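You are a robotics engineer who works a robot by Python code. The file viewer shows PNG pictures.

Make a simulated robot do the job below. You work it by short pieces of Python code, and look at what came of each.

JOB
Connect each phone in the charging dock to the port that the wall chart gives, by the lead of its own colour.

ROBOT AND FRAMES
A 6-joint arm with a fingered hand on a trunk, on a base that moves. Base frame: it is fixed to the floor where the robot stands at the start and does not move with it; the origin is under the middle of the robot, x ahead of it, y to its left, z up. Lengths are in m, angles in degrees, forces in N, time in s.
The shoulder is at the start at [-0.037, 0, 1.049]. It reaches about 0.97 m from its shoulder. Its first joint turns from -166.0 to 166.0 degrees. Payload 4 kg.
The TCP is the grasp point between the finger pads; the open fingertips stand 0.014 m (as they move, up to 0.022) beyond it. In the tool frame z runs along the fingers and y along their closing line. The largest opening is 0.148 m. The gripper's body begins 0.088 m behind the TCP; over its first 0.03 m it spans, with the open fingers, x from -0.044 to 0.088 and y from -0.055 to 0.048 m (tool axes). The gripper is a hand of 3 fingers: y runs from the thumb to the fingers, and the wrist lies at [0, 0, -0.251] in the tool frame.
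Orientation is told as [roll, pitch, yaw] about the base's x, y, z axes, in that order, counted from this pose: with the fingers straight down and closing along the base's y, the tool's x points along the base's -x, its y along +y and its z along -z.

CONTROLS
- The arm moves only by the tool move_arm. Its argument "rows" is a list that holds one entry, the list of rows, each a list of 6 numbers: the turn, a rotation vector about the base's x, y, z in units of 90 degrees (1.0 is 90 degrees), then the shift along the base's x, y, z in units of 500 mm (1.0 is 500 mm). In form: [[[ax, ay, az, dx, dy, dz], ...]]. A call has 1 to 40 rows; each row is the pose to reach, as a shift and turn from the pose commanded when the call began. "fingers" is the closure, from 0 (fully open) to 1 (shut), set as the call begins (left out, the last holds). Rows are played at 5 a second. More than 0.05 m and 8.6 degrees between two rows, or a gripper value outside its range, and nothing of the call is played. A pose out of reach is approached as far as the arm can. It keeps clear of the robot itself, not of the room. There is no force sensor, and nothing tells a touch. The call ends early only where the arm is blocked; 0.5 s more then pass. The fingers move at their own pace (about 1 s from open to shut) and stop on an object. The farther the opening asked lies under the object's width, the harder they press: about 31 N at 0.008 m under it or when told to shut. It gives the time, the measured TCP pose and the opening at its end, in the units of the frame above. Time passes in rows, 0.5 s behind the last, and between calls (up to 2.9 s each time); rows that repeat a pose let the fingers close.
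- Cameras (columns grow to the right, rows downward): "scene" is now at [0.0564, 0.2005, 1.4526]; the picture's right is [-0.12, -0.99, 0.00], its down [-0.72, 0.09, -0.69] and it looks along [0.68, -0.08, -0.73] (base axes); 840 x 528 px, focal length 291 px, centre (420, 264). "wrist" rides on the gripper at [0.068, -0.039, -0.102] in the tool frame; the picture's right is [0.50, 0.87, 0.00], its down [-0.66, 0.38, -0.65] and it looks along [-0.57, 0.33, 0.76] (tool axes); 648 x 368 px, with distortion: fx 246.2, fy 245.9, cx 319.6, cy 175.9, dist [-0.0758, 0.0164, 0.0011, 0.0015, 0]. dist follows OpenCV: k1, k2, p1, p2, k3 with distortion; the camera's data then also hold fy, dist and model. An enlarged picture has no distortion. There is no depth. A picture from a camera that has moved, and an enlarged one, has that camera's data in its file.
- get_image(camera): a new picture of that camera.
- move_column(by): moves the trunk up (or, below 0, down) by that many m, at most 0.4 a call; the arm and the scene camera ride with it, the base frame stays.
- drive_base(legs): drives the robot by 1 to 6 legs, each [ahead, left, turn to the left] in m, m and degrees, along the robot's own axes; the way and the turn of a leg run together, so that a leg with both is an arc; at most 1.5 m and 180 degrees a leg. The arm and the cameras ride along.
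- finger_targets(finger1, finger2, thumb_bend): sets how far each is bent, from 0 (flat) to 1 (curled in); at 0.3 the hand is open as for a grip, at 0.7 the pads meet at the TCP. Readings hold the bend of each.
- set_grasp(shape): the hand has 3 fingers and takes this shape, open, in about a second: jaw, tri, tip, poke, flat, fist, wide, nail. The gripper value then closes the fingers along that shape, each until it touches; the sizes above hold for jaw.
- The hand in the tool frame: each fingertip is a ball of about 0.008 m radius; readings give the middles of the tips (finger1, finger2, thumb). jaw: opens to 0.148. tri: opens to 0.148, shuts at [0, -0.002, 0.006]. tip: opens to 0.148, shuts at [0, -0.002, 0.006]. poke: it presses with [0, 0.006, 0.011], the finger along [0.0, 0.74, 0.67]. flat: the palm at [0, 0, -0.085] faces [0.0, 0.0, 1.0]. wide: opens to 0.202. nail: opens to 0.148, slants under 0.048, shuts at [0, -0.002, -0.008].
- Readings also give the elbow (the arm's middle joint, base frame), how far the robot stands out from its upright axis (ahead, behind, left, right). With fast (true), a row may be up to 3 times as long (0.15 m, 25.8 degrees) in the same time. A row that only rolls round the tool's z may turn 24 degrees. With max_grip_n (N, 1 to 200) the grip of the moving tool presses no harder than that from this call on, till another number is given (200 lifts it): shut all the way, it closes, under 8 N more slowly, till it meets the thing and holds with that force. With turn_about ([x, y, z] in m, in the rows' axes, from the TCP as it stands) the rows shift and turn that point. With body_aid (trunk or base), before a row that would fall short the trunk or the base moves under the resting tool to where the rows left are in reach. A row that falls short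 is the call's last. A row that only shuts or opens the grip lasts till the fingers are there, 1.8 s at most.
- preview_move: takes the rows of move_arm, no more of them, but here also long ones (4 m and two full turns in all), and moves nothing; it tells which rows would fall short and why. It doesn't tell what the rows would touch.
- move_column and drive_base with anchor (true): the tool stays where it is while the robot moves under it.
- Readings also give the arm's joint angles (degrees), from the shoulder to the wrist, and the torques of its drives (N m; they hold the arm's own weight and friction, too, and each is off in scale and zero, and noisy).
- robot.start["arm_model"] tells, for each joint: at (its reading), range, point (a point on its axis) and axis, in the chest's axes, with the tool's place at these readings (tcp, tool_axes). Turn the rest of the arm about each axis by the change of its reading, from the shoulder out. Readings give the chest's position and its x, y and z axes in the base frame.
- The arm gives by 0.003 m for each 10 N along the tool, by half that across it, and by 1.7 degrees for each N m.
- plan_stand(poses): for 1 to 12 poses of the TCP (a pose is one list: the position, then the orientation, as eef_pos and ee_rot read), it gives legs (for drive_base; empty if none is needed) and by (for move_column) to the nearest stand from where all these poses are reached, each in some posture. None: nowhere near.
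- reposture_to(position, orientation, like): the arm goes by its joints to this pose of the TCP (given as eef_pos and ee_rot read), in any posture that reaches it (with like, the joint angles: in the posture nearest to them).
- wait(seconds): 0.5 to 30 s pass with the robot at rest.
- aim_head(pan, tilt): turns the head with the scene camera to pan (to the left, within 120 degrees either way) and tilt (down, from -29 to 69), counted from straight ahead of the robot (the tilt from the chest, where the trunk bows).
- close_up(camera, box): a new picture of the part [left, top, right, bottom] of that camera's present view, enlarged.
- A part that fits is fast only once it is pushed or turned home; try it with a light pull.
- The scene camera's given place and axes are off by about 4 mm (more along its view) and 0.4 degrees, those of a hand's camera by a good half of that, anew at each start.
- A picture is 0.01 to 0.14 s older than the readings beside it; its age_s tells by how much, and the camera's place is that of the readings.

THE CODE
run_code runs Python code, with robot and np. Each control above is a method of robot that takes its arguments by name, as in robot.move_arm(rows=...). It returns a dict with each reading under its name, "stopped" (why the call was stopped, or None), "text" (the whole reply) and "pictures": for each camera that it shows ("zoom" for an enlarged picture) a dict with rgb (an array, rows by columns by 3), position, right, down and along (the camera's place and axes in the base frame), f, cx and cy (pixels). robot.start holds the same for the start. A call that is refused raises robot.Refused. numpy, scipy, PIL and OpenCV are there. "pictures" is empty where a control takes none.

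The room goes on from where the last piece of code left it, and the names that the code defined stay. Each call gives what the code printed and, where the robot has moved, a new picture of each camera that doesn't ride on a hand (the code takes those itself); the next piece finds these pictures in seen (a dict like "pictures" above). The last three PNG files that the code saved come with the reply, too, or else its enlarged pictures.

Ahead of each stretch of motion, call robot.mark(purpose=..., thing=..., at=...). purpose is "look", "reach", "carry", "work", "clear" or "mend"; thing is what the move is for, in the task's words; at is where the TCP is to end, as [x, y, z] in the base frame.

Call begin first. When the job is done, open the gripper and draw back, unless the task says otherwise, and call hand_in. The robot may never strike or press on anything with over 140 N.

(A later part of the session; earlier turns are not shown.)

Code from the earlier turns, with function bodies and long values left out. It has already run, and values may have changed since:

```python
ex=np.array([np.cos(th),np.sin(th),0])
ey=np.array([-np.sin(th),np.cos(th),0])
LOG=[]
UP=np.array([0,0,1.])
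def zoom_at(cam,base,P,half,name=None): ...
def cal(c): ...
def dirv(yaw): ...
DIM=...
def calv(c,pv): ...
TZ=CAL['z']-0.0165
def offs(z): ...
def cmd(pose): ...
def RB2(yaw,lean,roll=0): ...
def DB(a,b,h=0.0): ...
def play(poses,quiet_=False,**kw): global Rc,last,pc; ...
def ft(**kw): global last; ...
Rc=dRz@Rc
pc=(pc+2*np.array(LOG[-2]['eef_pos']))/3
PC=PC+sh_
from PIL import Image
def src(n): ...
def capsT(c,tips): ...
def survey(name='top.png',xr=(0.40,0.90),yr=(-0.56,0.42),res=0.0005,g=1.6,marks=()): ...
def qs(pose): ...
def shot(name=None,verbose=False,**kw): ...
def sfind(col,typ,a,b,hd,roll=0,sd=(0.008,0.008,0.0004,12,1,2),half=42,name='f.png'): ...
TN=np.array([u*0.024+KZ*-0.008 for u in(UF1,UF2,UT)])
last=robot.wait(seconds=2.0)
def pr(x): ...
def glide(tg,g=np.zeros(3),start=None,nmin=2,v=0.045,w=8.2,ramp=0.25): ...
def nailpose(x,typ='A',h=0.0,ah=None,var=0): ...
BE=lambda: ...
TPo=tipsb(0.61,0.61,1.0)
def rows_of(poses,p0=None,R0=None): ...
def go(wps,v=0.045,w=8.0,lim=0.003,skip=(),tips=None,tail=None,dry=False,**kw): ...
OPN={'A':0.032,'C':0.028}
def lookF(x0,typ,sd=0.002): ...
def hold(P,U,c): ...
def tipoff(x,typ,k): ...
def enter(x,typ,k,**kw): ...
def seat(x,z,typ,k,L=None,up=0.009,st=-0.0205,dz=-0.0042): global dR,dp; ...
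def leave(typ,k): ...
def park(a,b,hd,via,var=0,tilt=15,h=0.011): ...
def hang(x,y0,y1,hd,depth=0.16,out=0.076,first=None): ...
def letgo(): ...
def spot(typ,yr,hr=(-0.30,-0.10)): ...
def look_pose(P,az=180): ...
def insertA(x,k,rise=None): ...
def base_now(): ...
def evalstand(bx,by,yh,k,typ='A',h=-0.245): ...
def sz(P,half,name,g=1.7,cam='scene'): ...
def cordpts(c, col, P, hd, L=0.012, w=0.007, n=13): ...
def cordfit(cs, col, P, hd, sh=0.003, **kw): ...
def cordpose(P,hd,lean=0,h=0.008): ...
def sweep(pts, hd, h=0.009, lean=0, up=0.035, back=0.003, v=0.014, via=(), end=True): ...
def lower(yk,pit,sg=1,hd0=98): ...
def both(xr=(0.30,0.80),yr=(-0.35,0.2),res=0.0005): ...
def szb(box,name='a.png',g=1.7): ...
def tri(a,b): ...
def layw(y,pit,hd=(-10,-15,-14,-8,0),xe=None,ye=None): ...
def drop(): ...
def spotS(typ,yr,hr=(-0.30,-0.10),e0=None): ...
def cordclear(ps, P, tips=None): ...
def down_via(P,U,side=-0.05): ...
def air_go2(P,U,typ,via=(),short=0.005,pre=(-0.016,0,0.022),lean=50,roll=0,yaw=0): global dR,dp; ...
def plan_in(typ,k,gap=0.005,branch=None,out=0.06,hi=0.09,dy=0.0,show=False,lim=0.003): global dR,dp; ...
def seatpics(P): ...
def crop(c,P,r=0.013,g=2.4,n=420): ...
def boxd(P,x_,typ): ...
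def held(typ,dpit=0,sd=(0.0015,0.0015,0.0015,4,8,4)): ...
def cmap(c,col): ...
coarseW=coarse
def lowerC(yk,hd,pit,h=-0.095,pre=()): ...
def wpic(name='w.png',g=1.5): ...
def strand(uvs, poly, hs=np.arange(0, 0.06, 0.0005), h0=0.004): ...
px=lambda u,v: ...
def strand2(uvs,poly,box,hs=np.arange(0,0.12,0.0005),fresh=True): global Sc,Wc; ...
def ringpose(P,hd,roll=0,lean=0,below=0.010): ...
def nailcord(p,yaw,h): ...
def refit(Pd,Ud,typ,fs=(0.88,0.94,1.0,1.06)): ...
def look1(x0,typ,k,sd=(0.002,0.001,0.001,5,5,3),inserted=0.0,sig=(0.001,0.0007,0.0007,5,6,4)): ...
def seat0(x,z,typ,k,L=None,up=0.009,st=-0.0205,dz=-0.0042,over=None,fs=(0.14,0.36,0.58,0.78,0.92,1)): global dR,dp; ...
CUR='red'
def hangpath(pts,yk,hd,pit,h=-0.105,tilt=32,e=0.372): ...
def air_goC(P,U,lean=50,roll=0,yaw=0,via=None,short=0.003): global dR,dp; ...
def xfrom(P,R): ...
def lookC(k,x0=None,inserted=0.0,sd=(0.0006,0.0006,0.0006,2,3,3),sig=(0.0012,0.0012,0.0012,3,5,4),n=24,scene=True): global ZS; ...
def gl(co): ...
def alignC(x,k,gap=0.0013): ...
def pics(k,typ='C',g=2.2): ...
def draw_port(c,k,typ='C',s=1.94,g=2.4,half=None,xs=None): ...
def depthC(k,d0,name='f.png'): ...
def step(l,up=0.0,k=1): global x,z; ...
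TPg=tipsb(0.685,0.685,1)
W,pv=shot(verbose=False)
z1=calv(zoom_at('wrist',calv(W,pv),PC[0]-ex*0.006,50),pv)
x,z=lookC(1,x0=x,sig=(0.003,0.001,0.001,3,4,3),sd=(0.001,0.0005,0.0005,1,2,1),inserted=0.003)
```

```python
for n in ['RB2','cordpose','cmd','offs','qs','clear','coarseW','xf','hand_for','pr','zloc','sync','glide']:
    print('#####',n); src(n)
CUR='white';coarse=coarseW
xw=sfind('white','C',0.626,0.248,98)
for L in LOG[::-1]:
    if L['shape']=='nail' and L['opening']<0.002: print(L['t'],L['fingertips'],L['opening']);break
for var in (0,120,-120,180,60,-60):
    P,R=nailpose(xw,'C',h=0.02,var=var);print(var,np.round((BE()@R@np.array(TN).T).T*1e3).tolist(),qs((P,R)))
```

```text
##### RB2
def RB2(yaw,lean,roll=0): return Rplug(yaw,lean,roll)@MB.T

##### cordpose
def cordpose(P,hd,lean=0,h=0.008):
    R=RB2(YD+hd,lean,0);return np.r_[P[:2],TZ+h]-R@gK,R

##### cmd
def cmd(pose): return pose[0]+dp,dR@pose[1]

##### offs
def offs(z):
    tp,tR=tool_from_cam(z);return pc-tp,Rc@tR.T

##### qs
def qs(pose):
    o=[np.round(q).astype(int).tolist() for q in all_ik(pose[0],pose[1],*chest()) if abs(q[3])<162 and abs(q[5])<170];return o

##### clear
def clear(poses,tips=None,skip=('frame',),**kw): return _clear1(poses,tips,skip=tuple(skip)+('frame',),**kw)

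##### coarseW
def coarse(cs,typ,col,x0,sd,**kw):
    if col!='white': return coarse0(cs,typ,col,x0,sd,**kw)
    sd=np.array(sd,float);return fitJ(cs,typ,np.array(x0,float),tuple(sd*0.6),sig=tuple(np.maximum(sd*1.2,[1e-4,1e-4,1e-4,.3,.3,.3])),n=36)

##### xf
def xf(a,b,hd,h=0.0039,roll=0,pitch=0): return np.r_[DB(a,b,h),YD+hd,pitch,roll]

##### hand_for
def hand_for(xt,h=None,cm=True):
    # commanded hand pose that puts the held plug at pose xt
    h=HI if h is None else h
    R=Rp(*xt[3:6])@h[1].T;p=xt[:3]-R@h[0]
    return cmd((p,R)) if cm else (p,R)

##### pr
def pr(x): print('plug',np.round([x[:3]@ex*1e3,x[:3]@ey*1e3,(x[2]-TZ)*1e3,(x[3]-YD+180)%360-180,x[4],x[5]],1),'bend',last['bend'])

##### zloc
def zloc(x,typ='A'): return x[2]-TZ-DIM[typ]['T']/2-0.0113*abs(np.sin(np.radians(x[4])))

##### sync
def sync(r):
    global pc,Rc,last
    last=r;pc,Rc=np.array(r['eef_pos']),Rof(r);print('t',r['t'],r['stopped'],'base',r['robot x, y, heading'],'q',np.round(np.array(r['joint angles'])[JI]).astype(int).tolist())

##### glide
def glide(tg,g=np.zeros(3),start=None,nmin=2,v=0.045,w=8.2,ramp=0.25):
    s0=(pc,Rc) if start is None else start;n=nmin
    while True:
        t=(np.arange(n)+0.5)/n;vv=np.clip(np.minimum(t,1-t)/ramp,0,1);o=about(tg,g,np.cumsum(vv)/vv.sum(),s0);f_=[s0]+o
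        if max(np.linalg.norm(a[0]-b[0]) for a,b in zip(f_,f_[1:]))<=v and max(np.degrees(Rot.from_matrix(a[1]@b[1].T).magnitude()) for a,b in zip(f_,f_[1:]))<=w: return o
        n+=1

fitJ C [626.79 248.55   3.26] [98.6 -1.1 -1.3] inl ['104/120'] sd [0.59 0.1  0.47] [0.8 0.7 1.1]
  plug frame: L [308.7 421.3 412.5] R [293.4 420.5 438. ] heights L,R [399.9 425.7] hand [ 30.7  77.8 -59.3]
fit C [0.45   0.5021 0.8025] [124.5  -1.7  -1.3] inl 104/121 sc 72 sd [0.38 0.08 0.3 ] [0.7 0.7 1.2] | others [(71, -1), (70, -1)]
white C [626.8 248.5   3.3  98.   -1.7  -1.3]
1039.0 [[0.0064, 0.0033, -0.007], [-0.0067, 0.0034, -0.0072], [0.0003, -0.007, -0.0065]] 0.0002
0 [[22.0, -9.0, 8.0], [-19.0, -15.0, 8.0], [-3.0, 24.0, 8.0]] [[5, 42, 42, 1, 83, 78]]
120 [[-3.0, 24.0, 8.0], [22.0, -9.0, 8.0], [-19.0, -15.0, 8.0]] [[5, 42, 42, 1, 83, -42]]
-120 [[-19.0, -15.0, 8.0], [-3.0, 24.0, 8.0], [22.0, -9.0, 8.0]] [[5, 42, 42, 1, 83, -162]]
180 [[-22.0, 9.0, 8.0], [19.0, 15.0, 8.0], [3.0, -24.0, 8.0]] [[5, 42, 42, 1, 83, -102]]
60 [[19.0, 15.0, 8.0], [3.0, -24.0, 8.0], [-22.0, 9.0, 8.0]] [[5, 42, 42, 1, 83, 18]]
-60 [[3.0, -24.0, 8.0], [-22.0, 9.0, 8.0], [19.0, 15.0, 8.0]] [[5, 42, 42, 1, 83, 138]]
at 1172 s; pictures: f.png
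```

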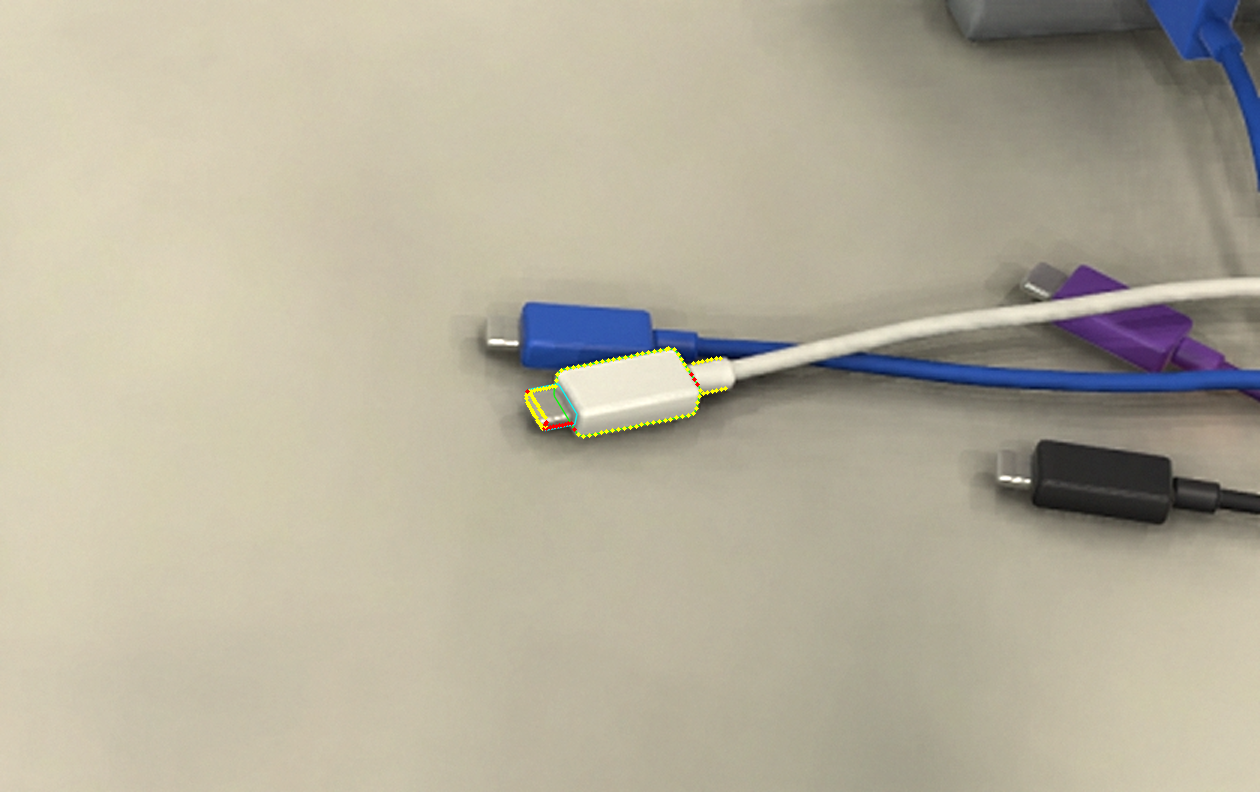

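```python
TNC=np.array([[0.0064,0.0033,-0.007],[-0.0067,0.0034,-0.0072],[0.0003,-0.007,-0.0065]])
def leave_to(typ,k,w,tips=None):
    # draw back from a plug and flow on to the way points w
    global pc,Rc
    ps=leave(typ,k);s=(pc,Rc);pc,Rc=ps[-1]
    try: p2=go(w,dry=True,tips=np.array(last['fingertips']) if tips is None else tips)
    finally: pc,Rc=s
    out=ps+p2;t=robot.preview_move(rows=[rows_of(out[:40])])['text'];assert 'every row' in t,t
    return out
dp,dR=np.array([0,0,0.001]),np.eye(3)
def dragpose(x,h,d=(0,0),var=120):
    R=RB2(x[3]+var,0,0);f=R@TNC[1];P=x[:3]+ex*(0.0017+d[0])+ey*d[1]-f;return cmd((np.r_[P[:2],TZ+h],R))
a=dragpose(xw,0.06)
ps=leave_to('C',1,[DB(0.655,0.19,0.115),a])
print(len(ps))
for p_,R_ in ps[::2]: print(np.round(BE()@(p_-[0,0,TZ])*1e3),np.round(BE()@R_[:,2],2))
```

```text
rows 30 way [[22, 22, 79, 52, 24, 121], [5, 41, 36, 1, 89, -43]] J2min 21 J3 36 79 |J5|min 24
clearance all > 12 mm
33
[707. 114.  92.] [ 0.78 -0.   -0.63]
[689. 114. 114.] [ 0.78 -0.   -0.63]
[686. 121. 116.] [ 0.76  0.02 -0.64]
[681. 135. 119.] [ 0.74  0.07 -0.67]
[675. 149. 121.] [ 0.7   0.11 -0.71]
[669. 161. 122.] [ 0.66  0.14 -0.74]
[663. 173. 122.] [ 0.61  0.17 -0.78]
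[657. 184. 121.] [ 0.55  0.19 -0.81]
[651. 195. 120.] [ 0.5   0.2  -0.84]
[645. 204. 119.] [ 0.44  0.2  -0.88]
[640. 212. 115.] [ 0.38  0.19 -0.91]
[635. 220. 109.] [ 0.31  0.17 -0.94]
[631. 227. 101.] [ 0.24  0.15 -0.96]
[627. 235.  91.] [ 0.17  0.12 -0.98]
[625. 241.  80.] [ 0.1   0.08 -0.99]
[622. 248.  68.] [ 0.03  0.03 -1.  ]
[622. 252.  61.] [ 0.  0. -1.]
at 1172 s; pictures: scene
```

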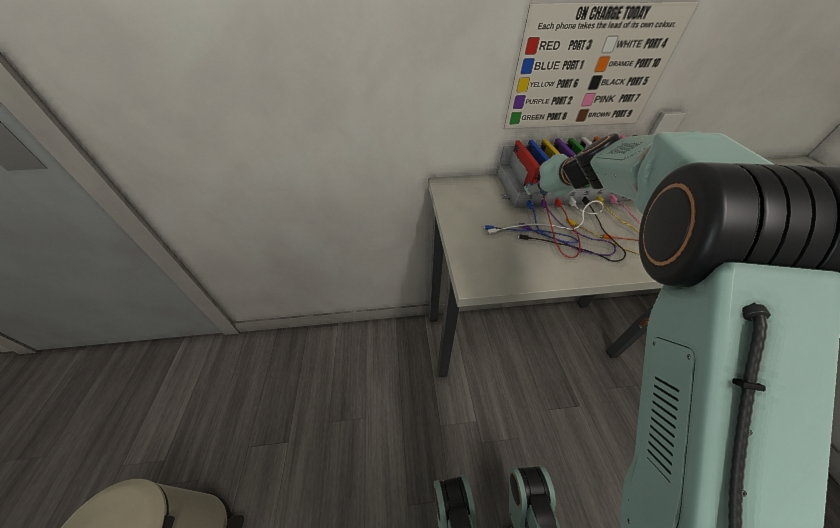

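```python
robot.mark(purpose='reach',thing='white lead, phone plug',at=dragpose(xw,0.02)[0].tolist())
play(ps)
last=robot.set_grasp(shape='nail')
b=dragpose(xw,0.022);play(glide(b,nmin=4),fingers=1.0,max_grip_n=5)
x,z=lookF(xw,'C');pr(x);dp,dR=offs(z);print(dp*1e3)
```

```text
t 1178.7 tips [[14.8, 7.7, 6.7], [-14.9, 8.5, 5.5], [0.1, 27.7, -38.3]] q [5, 41, 36, 1, 89, -43] tq [1.83, -27.07, -7.66, 0.01, 0.02, 0.16] err [0.1 1.1 1. ]
t 1181.3 tips [[55.6, 32.9, 6.3], [-56.0, 33.5, 5.7], [-0.3, -68.4, 5.7]] q [5, 40, 44, 1, 82, -43] tq [1.26, -26.94, -7.34, 0.1, 0.06, 0.09] err [-1.   0.5  1.7]
no ports in view
fitJ C [626.83 246.53   3.98] [96.8 -3.1 -0.1] inl ['143/179'] sd [0.13 0.04 0.17] [0.4 0.6 0.5]
  plug frame: L [-24.7 -52.4  12.8] R [70.3  6.  17.3] heights L,R [18.2 17.4] hand [-115.5    0.1    0.1]
fitJ C [626.81 246.54   4.02] [96.6 -3.4 -0.1] inl ['144/179'] sd [0.07 0.04 0.09] [0.3 0.4 0.3]
  plug frame: L [-24.6 -52.5  12.7] R [70.2  6.3 17.6] heights L,R [18.2 17.4] hand [-115.5    0.1    0.1]
  tips (along,left,up) F1,F2,T [[70.2, 6.3, 17.6], [-24.6, -52.4, 12.7], [-30.2, 63.6, 12.4]] heights [17.4 18.2 18.2] handB [-142.     0.1    0.1]
plug [626.8 246.5   4.   96.6  -3.4  -0.1] bend [0.39, 0.39, 0.37]
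[ 1.1785 -0.2364 -0.8454]
at 1183 s; pictures: scene, w.png, f.png
```

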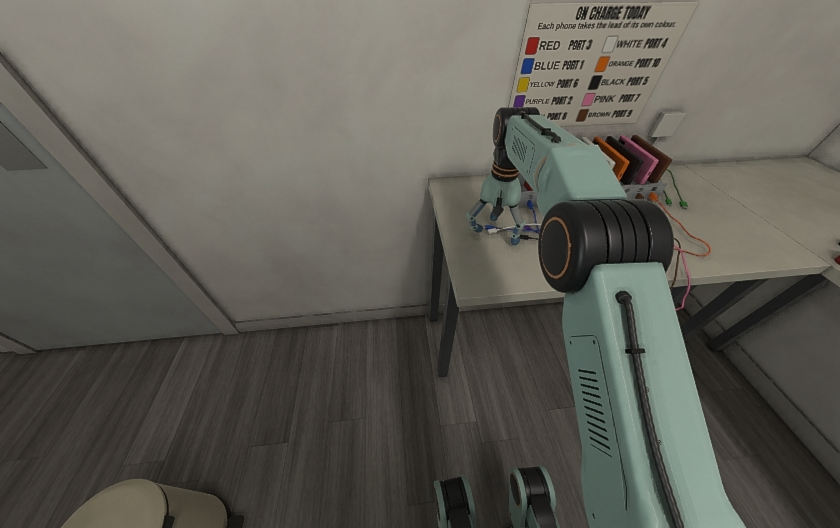

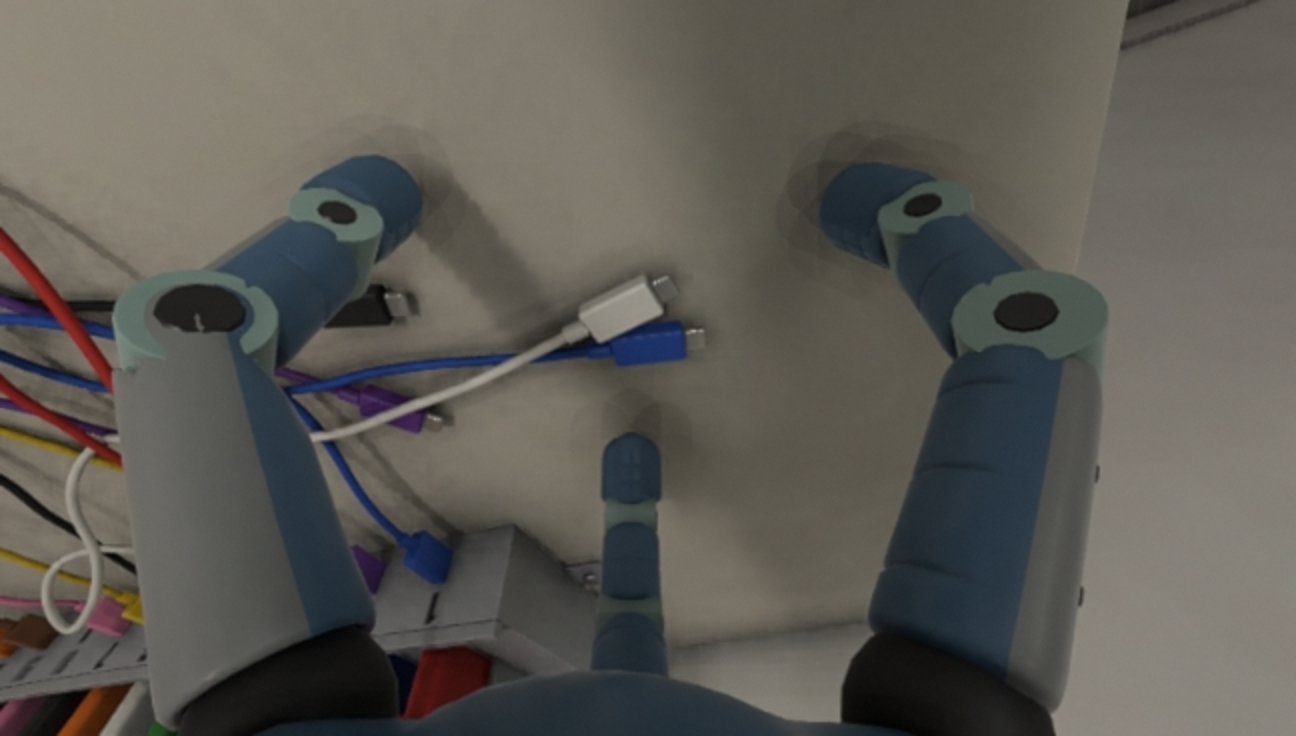

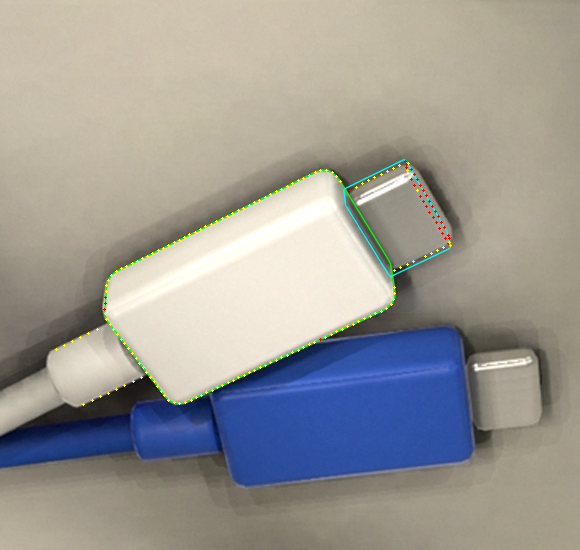

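```python
xw=x.copy();d0=dragpose(xw,0.0060);d1=dragpose(xw,0.0060,(-0.038,-0.002))
robot.mark(purpose='work',thing='white lead, phone plug (slide it clear of the blue plug)',at=d1[0].tolist())
play([dragpose(xw,0.019),dragpose(xw,0.016)],fingers=1.0,max_grip_n=13)
print(last['opening'])
if last['opening']<0.003:
    play([dragpose(xw,0.011),dragpose(xw,0.0075),d0]);W,pv=shot(verbose=False);Wc=calv(W,pv);z=calv(zoom_at('wrist',Wc,xw[:3],90),pv);Image.fromarray(z['rgb']).save('a.png');print(offs(z)[0]*1e3)
```

```text
t 1185.0 tips [[11.2, 5.9, -7.9], [-11.2, 5.9, -7.8], [0.3, -71.5, 5.8]] q [5, 41, 44, 1, 82, -42] tq [1.28, -27.07, -7.48, 0.06, 0.01, 0.08] err [1.3 0.8 1.6]
0.0715
at 1185 s; pictures: scene
```

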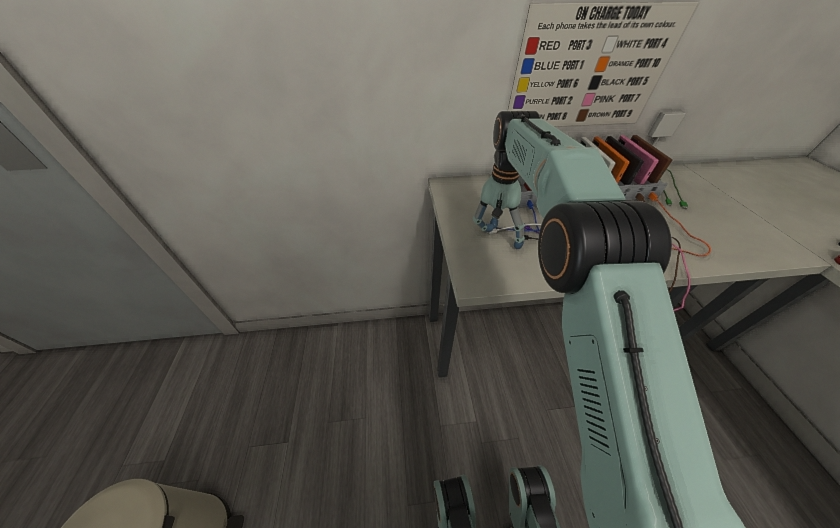

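```python
W,pv=shot(verbose=False);Image.fromarray(W['rgb']).resize((1296,736),Image.BICUBIC).save('w.png')
print(last['text'])
Sc=cal(robot.get_image(camera='scene')['pictures']['scene']);z=zoom_at('scene',Sc,DB(0.6,0.23,0.02),50);Image.fromarray(z['rgb']).save('a.png')
```

```text
no ports in view
t: 1185.0
eef_pos: [0.4473, 0.5017, 0.816]
ee_rot: [-0.1, -0.2, -26.9]
opening: 0.0715
shape: nail
bend: [0.72, 0.72, 0.34]
fingertips: [[0.0112, 0.0059, -0.0079], [-0.0112, 0.0059, -0.0078], [0.0003, -0.0715, 0.0058]]
joint angles: [5.3, 41.1, 0.0, 43.7, 1.0, 81.5, -41.8]
joint torques: [1.28, -27.07, -0.38, -7.48, 0.06, 0.01, 0.08]
elbow: [0.1204, 0.3725, 1.0787]
joints allow a turn about the tool's z of: [210.0, -130.0]
trunk travel left (down, up): [-0.05, 0.267]
robot x, y, heading: [-0.1634, 0.2624, 26.7]
stands out: [0.716, 0.314, 0.344, 0.26]
chest position: [-0.2066, 0.2373, 0.9005]
chest axes: [[0.868, 0.4369, -0.2361], [-0.4497, 0.8932, 0.0], [0.2109, 0.1061, 0.9717]]
head pan, tilt: [-6.8, 46.6]
at 1189 s; pictures: w.png, a.png
```

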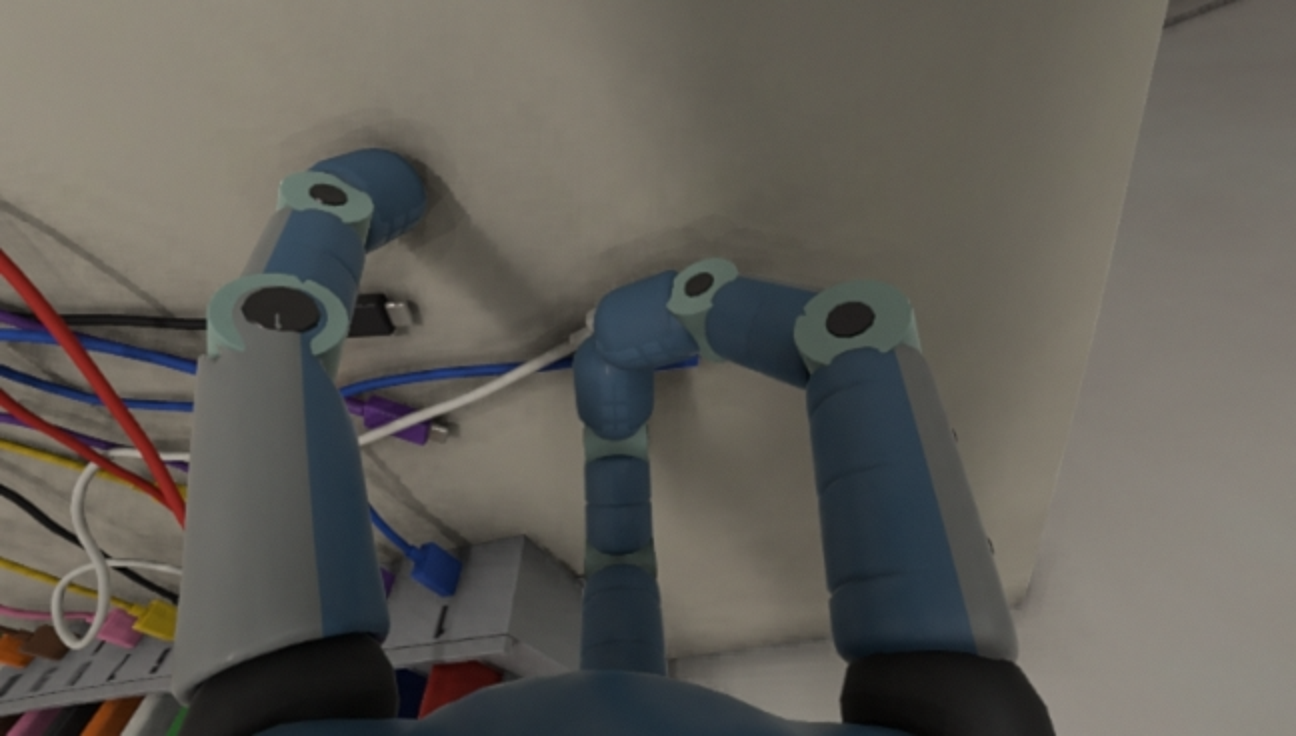

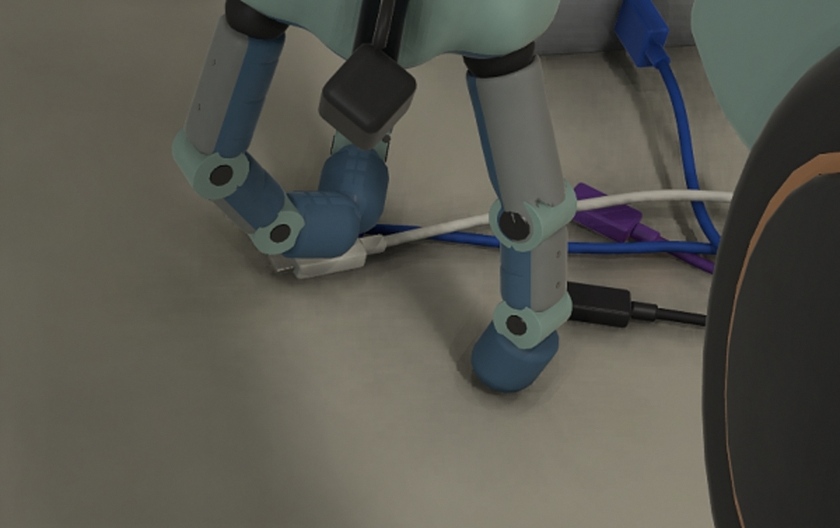

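```python
robot.mark(purpose='mend',thing='white lead, phone plug (let the thumb close)',at=dragpose(xw,0.025)[0].tolist())
play([dragpose(xw,0.022),dragpose(xw,0.025),dragpose(xw,0.025)],fingers=1.0,max_grip_n=13)
print(last['opening'],last['bend'])
W,pv=shot(verbose=False);Image.fromarray(W['rgb']).resize((1296,736),Image.BICUBIC).save('w.png')
```

```text
t 1190.6 tips [[4.9, -3.0, -10.0], [-5.4, -1.1, -10.0], [0.4, -61.9, 9.5]] q [5, 41, 43, 1, 83, -42] tq [1.76, -26.95, -7.65, 0.22, 0.02, 0.05] err [-0.8  0.2  0.8]
0.0706 [0.77, 0.76, 0.3]
no ports in view
at 1192 s; pictures: scene, w.png
```

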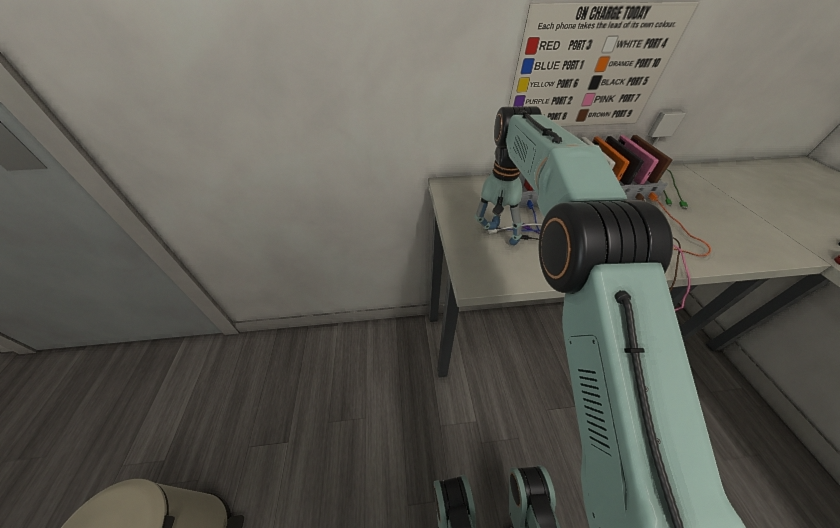

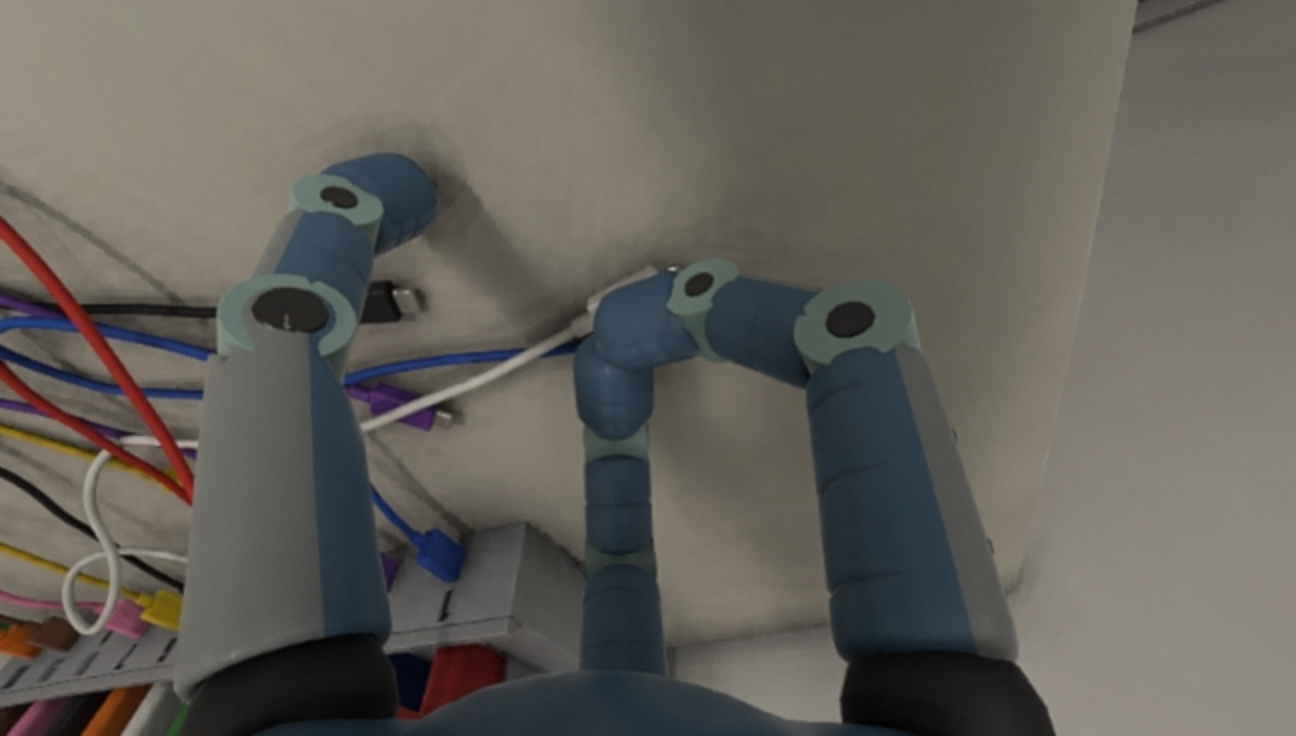

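```python
play([dragpose(xw,0.031),dragpose(xw,0.036),dragpose(xw,0.036)],fingers=0.1)
play([dragpose(xw,0.036),dragpose(xw,0.034),dragpose(xw,0.031),dragpose(xw,0.026),dragpose(xw,0.02)],fingers=1.0)
print(last['opening'],last['bend'])
W,pv=shot(verbose=False);Image.fromarray(W['rgb']).resize((1296,736),Image.BICUBIC).save('w.png')
```

```text
t 1194.8 tips [[63.9, 37.6, 5.6], [-64.2, 36.6, 6.0], [-0.3, -74.1, 6.0]] q [5, 41, 41, 1, 84, -42] tq [1.49, -26.0, -7.97, 0.1, 0.06, 0.09] err [-0.9  1.   0.6]
t 1200.8 tips [[6.2, 2.7, -7.0], [-4.9, 2.6, -8.2], [-0.6, -6.3, -8.4]] q [5, 41, 44, 1, 82, -42] tq [1.19, -27.34, -7.48, 0.08, 0.01, 0.13] err [-0.9 -0.3  1.4]
0.0 [0.75, 0.75, 0.64]
no ports in view
at 1201 s; pictures: scene, w.png
```

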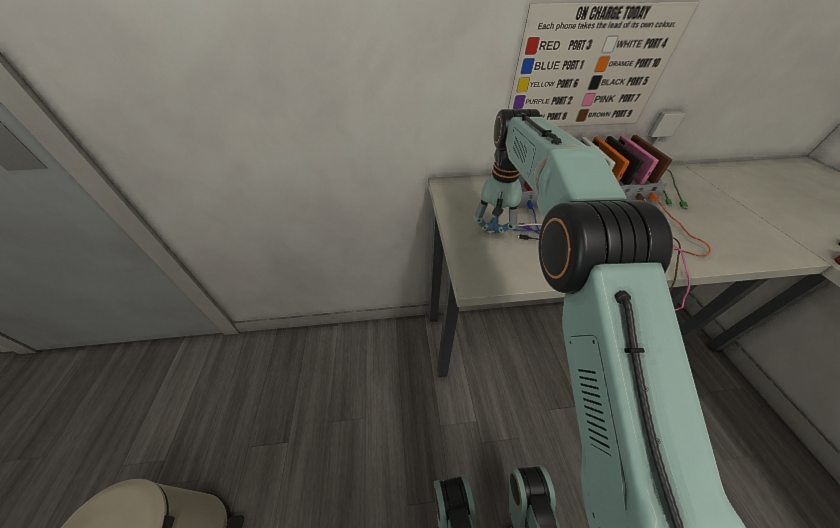

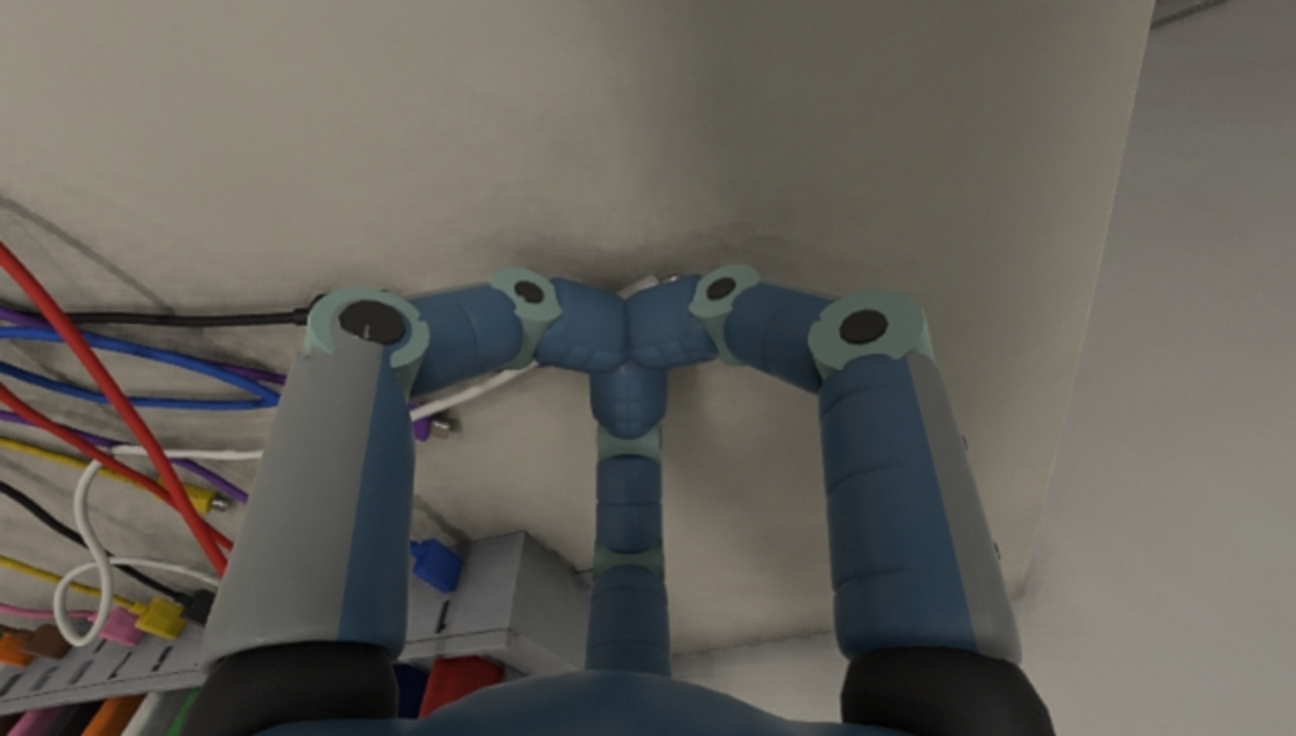

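```python
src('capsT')
Wc=calv(W,pv);caps=capsT(Wc,last['fingertips'])
for c in caps: print([np.round(BE()@(np.array(u)-[0,0,TZ])*1e3,1).tolist() if np.ndim(u) else u for u in c])
Sc=cal(robot.get_image(camera='scene')['pictures']['scene']);z=zoom_at('scene',Sc,DB(0.625,0.245,0.015),30);Image.fromarray(z['rgb']).save('a.png')
print(offs(Wc)[0]*1e3)
```

```text
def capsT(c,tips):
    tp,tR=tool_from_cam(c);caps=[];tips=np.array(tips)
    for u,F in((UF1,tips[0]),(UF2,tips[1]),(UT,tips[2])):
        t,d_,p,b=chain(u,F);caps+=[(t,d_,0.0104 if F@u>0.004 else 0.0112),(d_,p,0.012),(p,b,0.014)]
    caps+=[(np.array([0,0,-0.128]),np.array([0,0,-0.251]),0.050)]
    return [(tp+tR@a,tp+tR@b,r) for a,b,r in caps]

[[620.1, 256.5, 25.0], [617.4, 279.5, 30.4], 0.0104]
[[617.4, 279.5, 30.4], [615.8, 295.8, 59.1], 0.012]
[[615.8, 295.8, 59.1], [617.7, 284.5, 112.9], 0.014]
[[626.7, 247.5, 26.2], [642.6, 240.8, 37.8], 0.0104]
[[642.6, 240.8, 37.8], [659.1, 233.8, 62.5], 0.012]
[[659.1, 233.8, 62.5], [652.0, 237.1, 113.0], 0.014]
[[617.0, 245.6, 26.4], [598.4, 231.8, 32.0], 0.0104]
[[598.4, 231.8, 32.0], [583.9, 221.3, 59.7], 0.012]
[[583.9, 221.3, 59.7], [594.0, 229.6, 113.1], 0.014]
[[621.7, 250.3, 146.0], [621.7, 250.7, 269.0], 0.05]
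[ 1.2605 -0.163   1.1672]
at 1201 s; pictures: a.png
```

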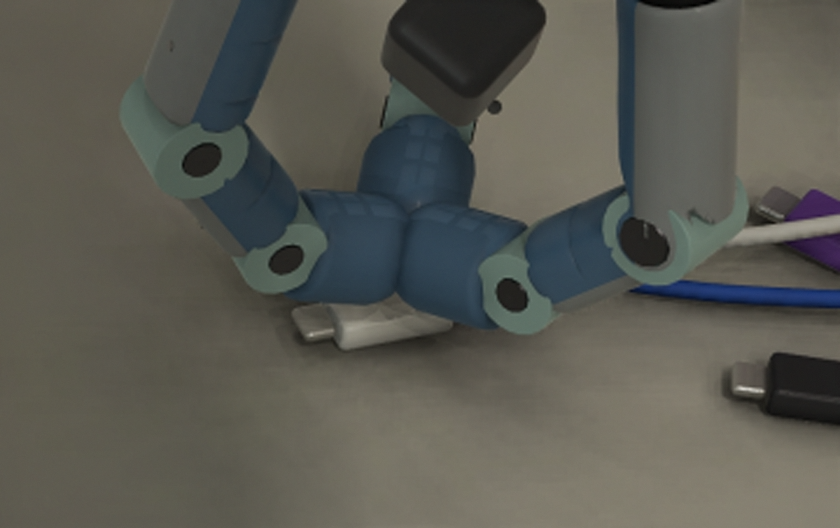

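```python
d0=dragpose(xw,0.0063);d1=dragpose(xw,0.0063,(-0.038,-0.002))
robot.mark(purpose='work',thing='white lead, phone plug (slide it clear of the blue plug)',at=d1[0].tolist())
play([dragpose(xw,0.013),dragpose(xw,0.008),d0,d0]+[dragpose(xw,0.0063,(-0.038*t,-0.002*t)) for t in(0.08,0.25,0.5,0.75,0.92,1.0)])
Sc=cal(robot.get_image(camera='scene')['pictures']['scene']);z=zoom_at('scene',Sc,DB(0.61,0.245,0.01),30);Image.fromarray(z['rgb']).save('a.png')
W,pv=shot(verbose=False);Image.fromarray(W['rgb']).resize((1296,736),Image.BICUBIC).save('w.png')
```

```text
t 1203.1 tips [[6.2, 2.7, -7.0], [-5.2, 2.3, -8.3], [-0.6, -6.3, -8.4]] q [6, 32, 62, 1, 72, -42] tq [1.4, -24.04, -7.8, 0.08, 0.12, 0.12] err [0.2 0.3 0.7]
no ports in view
at 1203 s; pictures: scene, a.png, w.png
```

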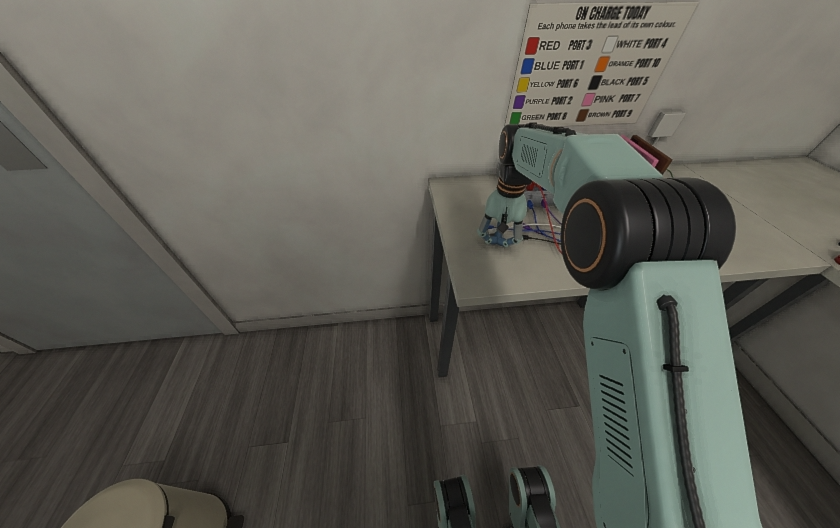

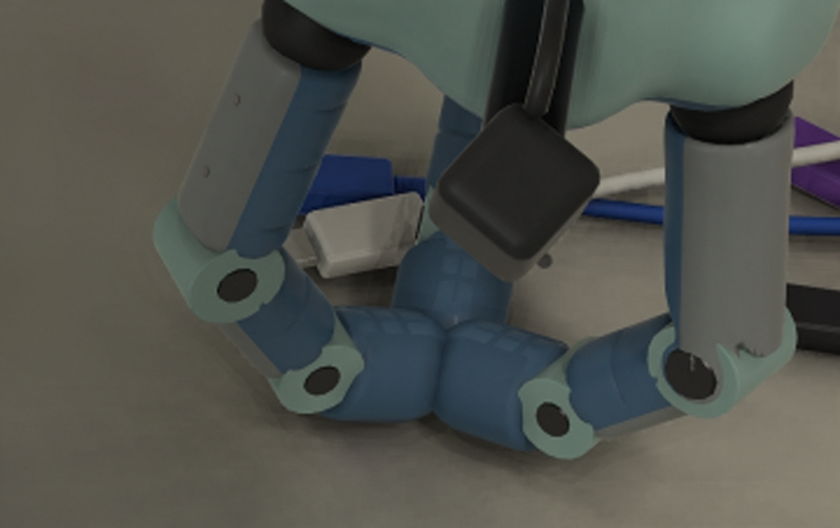

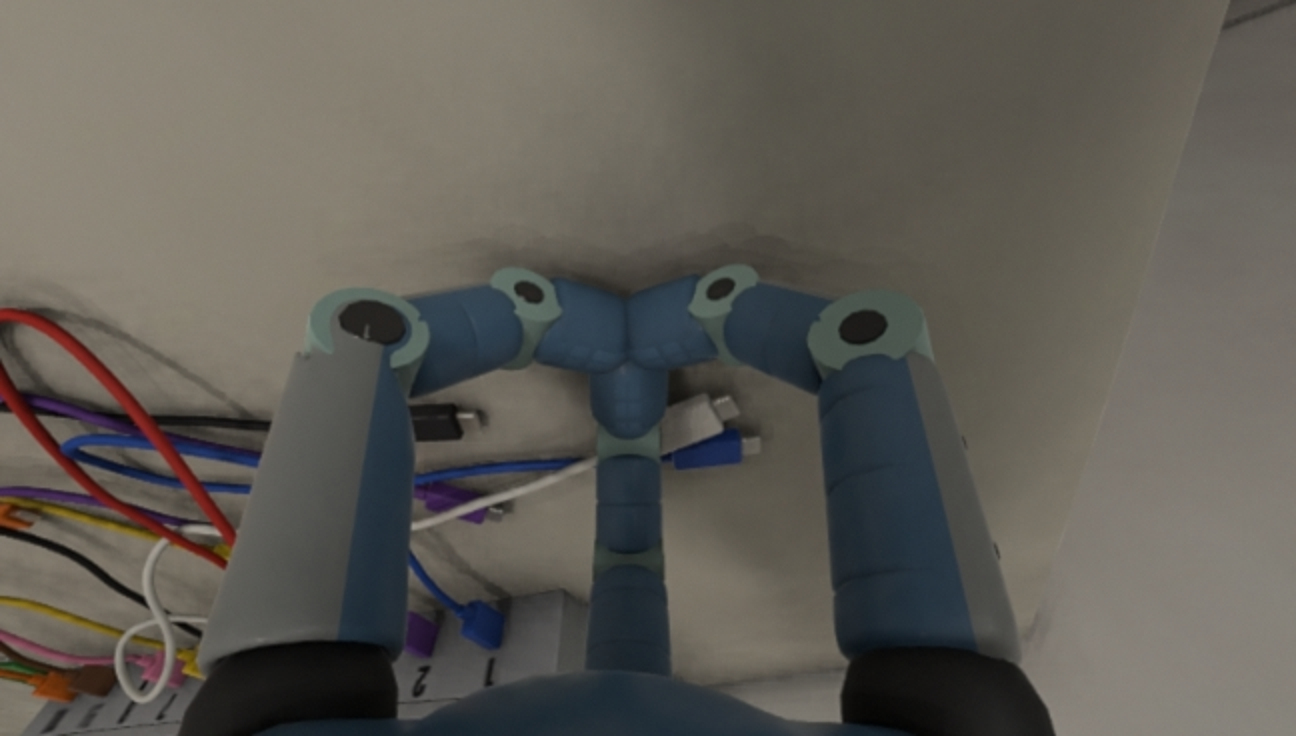

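```python
print(TZ,last['eef_pos'],pc)
for L in LOG:
    if L['shape']=='nail' and L['eef_pos'][2]<TZ+0.004: print(L['t'],np.round(BE()@(np.array(L['eef_pos'])-[0,0,TZ])*1e3,1),L['opening'],np.round(np.array(L['fingertips'])[:,2]*1e3,1))
x,z=lookF(xw,'C');pr(x);print(offs(z)[0]*1e3)
```

```text
0.7992010368435539 [0.4131, 0.4825, 0.8054] [0.4129 0.4822 0.8047]
428.9 [660.4  78.3   1.5] 0.0313 [-7.9 -9.  -7.9]
430.0 [660.5  78.3   1.3] 0.0178 [-9.9 -9.4 -8.2]
440.0 [550.4 359.5   2.9] 0.0167 [-9.  -7.8 -8.2]
441.3 [550.6 359.6   3. ] 0.0324 [-8.2 -6.6 -7.7]
502.9 [568.4 341.3   0.3] 0.0308 [-7.3 -7.3 -7.6]
503.6 [568.3 341.5   0.1] 0.0207 [-8.3 -7.4 -7.8]
506.8 [400.  306.4   0.2] 0.018 [-9.3 -8.9 -9.2]
507.2 [402.7 305.3   0.1] 0.018 [-9.3 -8.9 -9.2]
543.3 [508.  213.3   1. ] 0.0267 [-8.1 -8.3 -7.5]
544.4 [508.  213.3   1.5] 0.0132 [-8.2 -8.  -7.6]
556.1 [470.6 238.1   0.8] 0.0312 [-8.6 -7.8 -8.3]
556.8 [470.6 238.4   1. ] 0.0189 [-7.9 -7.4 -8.5]
560.2 [ 336.6  133.1 -102.7] 0.0167 [-9.7 -8.3 -8.5]
563.6 [ 339.5  122.6 -163.1] 0.0164 [-9.7 -7.6 -8.5]
565.5 [ 339.4  122.6 -163.1] 0.0494 [-7.1 -6.7 -6.4]
606.6 [495.2 329.9   0.2] 0.0268 [-8.2 -8.6 -8.3]
607.3 [495.2 330.1   0.5] 0.0132 [-7.8 -6.6 -7.8]
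618.2 [469.  295.    1.1] 0.0316 [-8.4 -7.7 -7.6]
618.9 [468.8 294.9   1.2] 0.0202 [-8.5 -7.8 -7.9]
622.9 [ 337.8  157.6 -163.7] 0.0178 [-8.  -8.8 -9.5]
626.3 [ 337.6  157.7 -163.5] 0.0496 [-6.7 -7.6 -7.4]
673.1 [806.6 208.5   0.4] 0.031 [-7.8 -7.2 -8.1]
674.6 [805.9 208.7   2.5] 0.0178 [-8.8 -9.6 -7.7]
683.2 [ 337.2  138.9 -172.3] 0.0169 [-8.4 -8.7 -7.7]
699.3 [ 342.   310.7 -168.6] 0.014 [-9.8 -8.1 -8.1]
703.0 [ 342.   310.8 -168.5] 0.0496 [-7.  -6.7 -6.9]
754.5 [ 503.4 -292.2    1.9] 0.0261 [-8.1 -8.3 -8.8]
755.5 [ 503.7 -291.6    2.9] 0.0157 [-7.5 -7.9 -8.8]
766.9 [ 330.1  -54.  -169. ] 0.015 [-9.  -8.4 -8.8]
772.2 [ 329.9  -53.7 -168.9] 0.0495 [-7.7 -6.4 -6.3]
814.7 [ 629.8 -294.7    1.4] 0.0229 [-7.8 -7.9 -7.5]
815.8 [ 629.5 -294.6    1.5] 0.0133 [-8.4 -7.8 -8. ]
890.3 [ 650.7 -480.7    1.3] 0.0241 [-8.2 -7.9 -8.3]
891.6 [ 651.8 -480.4    1.7] 0.0134 [-8.9 -7.9 -7.4]
955.0 [546.9 149.9   0.5] 0.0234 [-7.5 -7.5 -7.1]
955.8 [546.8 150.    0.6] 0.0151 [-9.1 -9.1 -9.3]
965.7 [ 366.6  -69.5 -103.5] 0.0135 [-10.1  -8.5  -8.5]
967.2 [ 366.8  -69.4 -103.6] 0.0495 [-7.3 -7.  -6.1]
1018.6 [ 529.8 -215.1    2.1] 0.0167 [-8.1 -8.5 -8.2]
1019.5 [ 529.8 -215.2    1.7] 0.0031 [-6.7 -7.7 -8.9]
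1036.7 [ 498.3 -427.6    1.7] 0.0002 [-7.  -7.2 -6.5]
1042.1 [ 557.6 -290.5    0.8] 0.0237 [-8.9 -7.9 -7.7]
1042.9 [ 557.6 -290.3    1.3] 0.0134 [-7.  -7.7 -7.7]
1131.1 [619.8 366.9   1.5] 0.0233 [-8.6 -8.5 -8.3]
1132.0 [620.  367.    1.7] 0.0141 [-9.2 -7.2 -7.7]
1138.9 [ 364.1  108.9 -111.7] 0.0129 [-9.9 -7.2 -7.9]
1140.5 [ 363.9  109.  -111.6] 0.0495 [-7.5 -7.5 -7.1]
no ports in view
fitJ C [628.09 247.64   3.72] [96.  -3.7  0.1] inl ['61/111'] sd [0.27 0.11 0.24] [0.8 0.7 0.6]
  plug frame: L [ 1.1 37.9 10.7] R [11.2 43.4 10. ] heights L,R [14.4 13. ] hand [-116.8    0.1    0.3]
fitJ C [628.09 247.64   3.72] [95.3 -4.1  0.1] inl ['54/112'] sd [0.12 0.06 0.1 ] [0.6 0.5 0.3]
  plug frame: L [ 0.5 38.  10.6] R [10.5 43.6 10. ] heights L,R [14.4 13. ] hand [-116.8    0.1    0.3]
  tips (along,left,up) F1,F2,T [[10.5, 43.5, 10.1], [0.5, 37.9, 10.7], [-0.0, 47.7, 10.8]] heights [13.  14.4 14.5] handB [-143.3    0.1    0.3]
plug [628.1 247.6   3.7  95.3  -4.1   0.1] bend [0.75, 0.75, 0.64]
[ 0.0055 -1.1824 -0.6146]
at 1203 s; pictures: w.png, f.png
```

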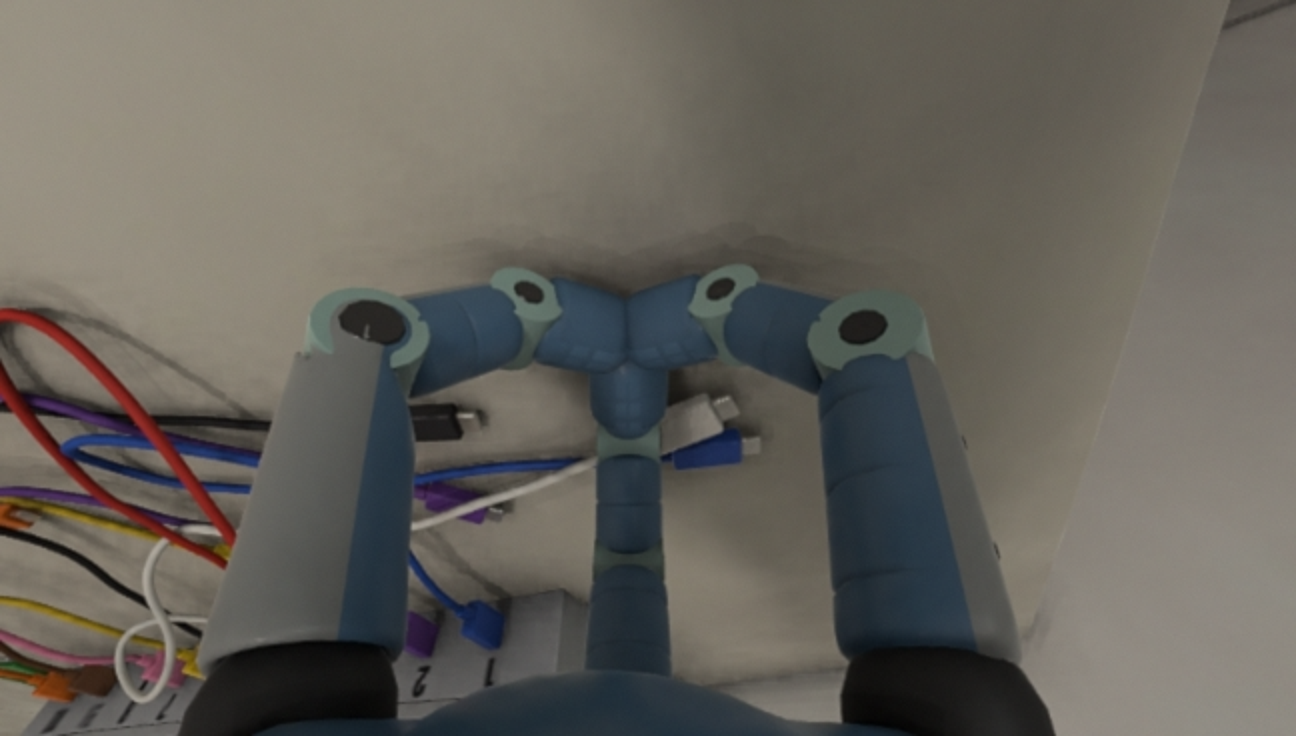

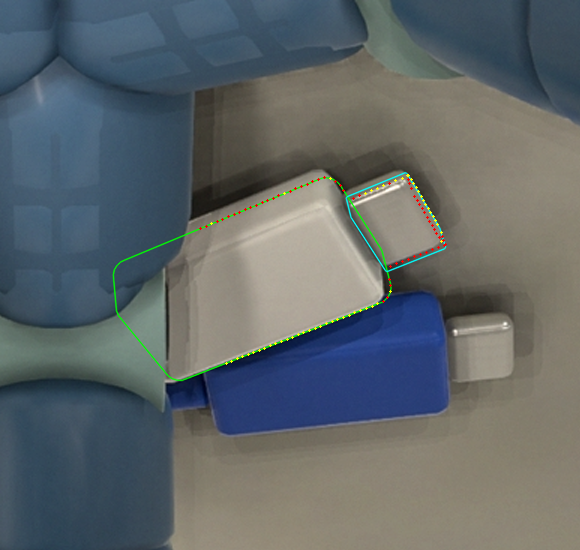

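```python
dp=np.array([0.0006,-0.0006,-0.0003])
def padpose(x,h,d=(0,0),tip=TPo[1],var=120,lat=0.0075,al=0.004):
    R=RB2(x[3]+var,0,0);a_=dirv(x[3]);l_=np.cross(UP,a_);P=x[:3]+a_*al-l_*lat+ex*d[0]+ey*d[1];return cmd((np.r_[P[:2],TZ+h]-R@np.array(tip),R))
a=padpose(xw,0.032)
robot.mark(purpose='mend',thing='white lead, phone plug (slide it clear of the blue plug)',at=a[0].tolist())
play([(pc+UP*0.006-ex*0.002,Rc),(pc+UP*0.018+(a[0]-pc)*0.2,Rc)]+glide(a,start=(pc+UP*0.018+(a[0]-pc)*0.2,Rc),nmin=2))
ft(finger1=0.62,finger2=0.62,thumb_bend=1.0)
x,z=lookF(xw,'C');pr(x);o_=offs(z)[0];print(o_*1e3)
```

```text
t 1204.4 tips [[6.2, 2.7, -7.0], [-5.2, 2.3, -8.3], [-0.6, -6.3, -8.4]] q [4, 38, 47, 1, 82, -41] tq [1.28, -25.67, -7.56, 0.22, 0.05, 0.09] err [-2.  -1.2  1.7]
t 1205.6 bend [0.65, 0.66, 0.88] tips [[15.9, 9.8, 3.0], [-15.8, 8.2, 1.4], [0.3, 18.7, -26.0]] 
no ports in view
fitJ C [626.8  248.13   4.06] [96.2 -3.6 -0.7] inl ['100/126'] sd [0.16 0.05 0.21] [0.4 0.7 0.6]
  plug frame: L [ 4.4 -1.5 33.1] R [32.5 13.2 33.3] heights L,R [36.8 35.1] hand [-116.8    0.1    0.2]
fitJ C [626.76 248.15   4.12] [96.1 -3.7 -0.8] inl ['98/126'] sd [0.08 0.04 0.1 ] [0.3 0.5 0.3]
  plug frame: L [ 4.2 -1.6 33. ] R [32.4 13.1 33.4] heights L,R [36.8 35.1] hand [-116.8    0.1    0.2]
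  tips (along,left,up) F1,F2,T [[32.4, 13.6, 33.2], [4.2, -1.2, 33.1], [21.8, -2.0, 61.6]] heights [35.1 36.8 64.1] handB [-143.3    0.1    0.2]
plug [626.8 248.1   4.1  96.1  -3.7  -0.8] bend [0.65, 0.66, 0.88]
[ 1.2497 -1.7293 -0.6834]
at 1206 s; pictures: scene, w.png, f.png
```

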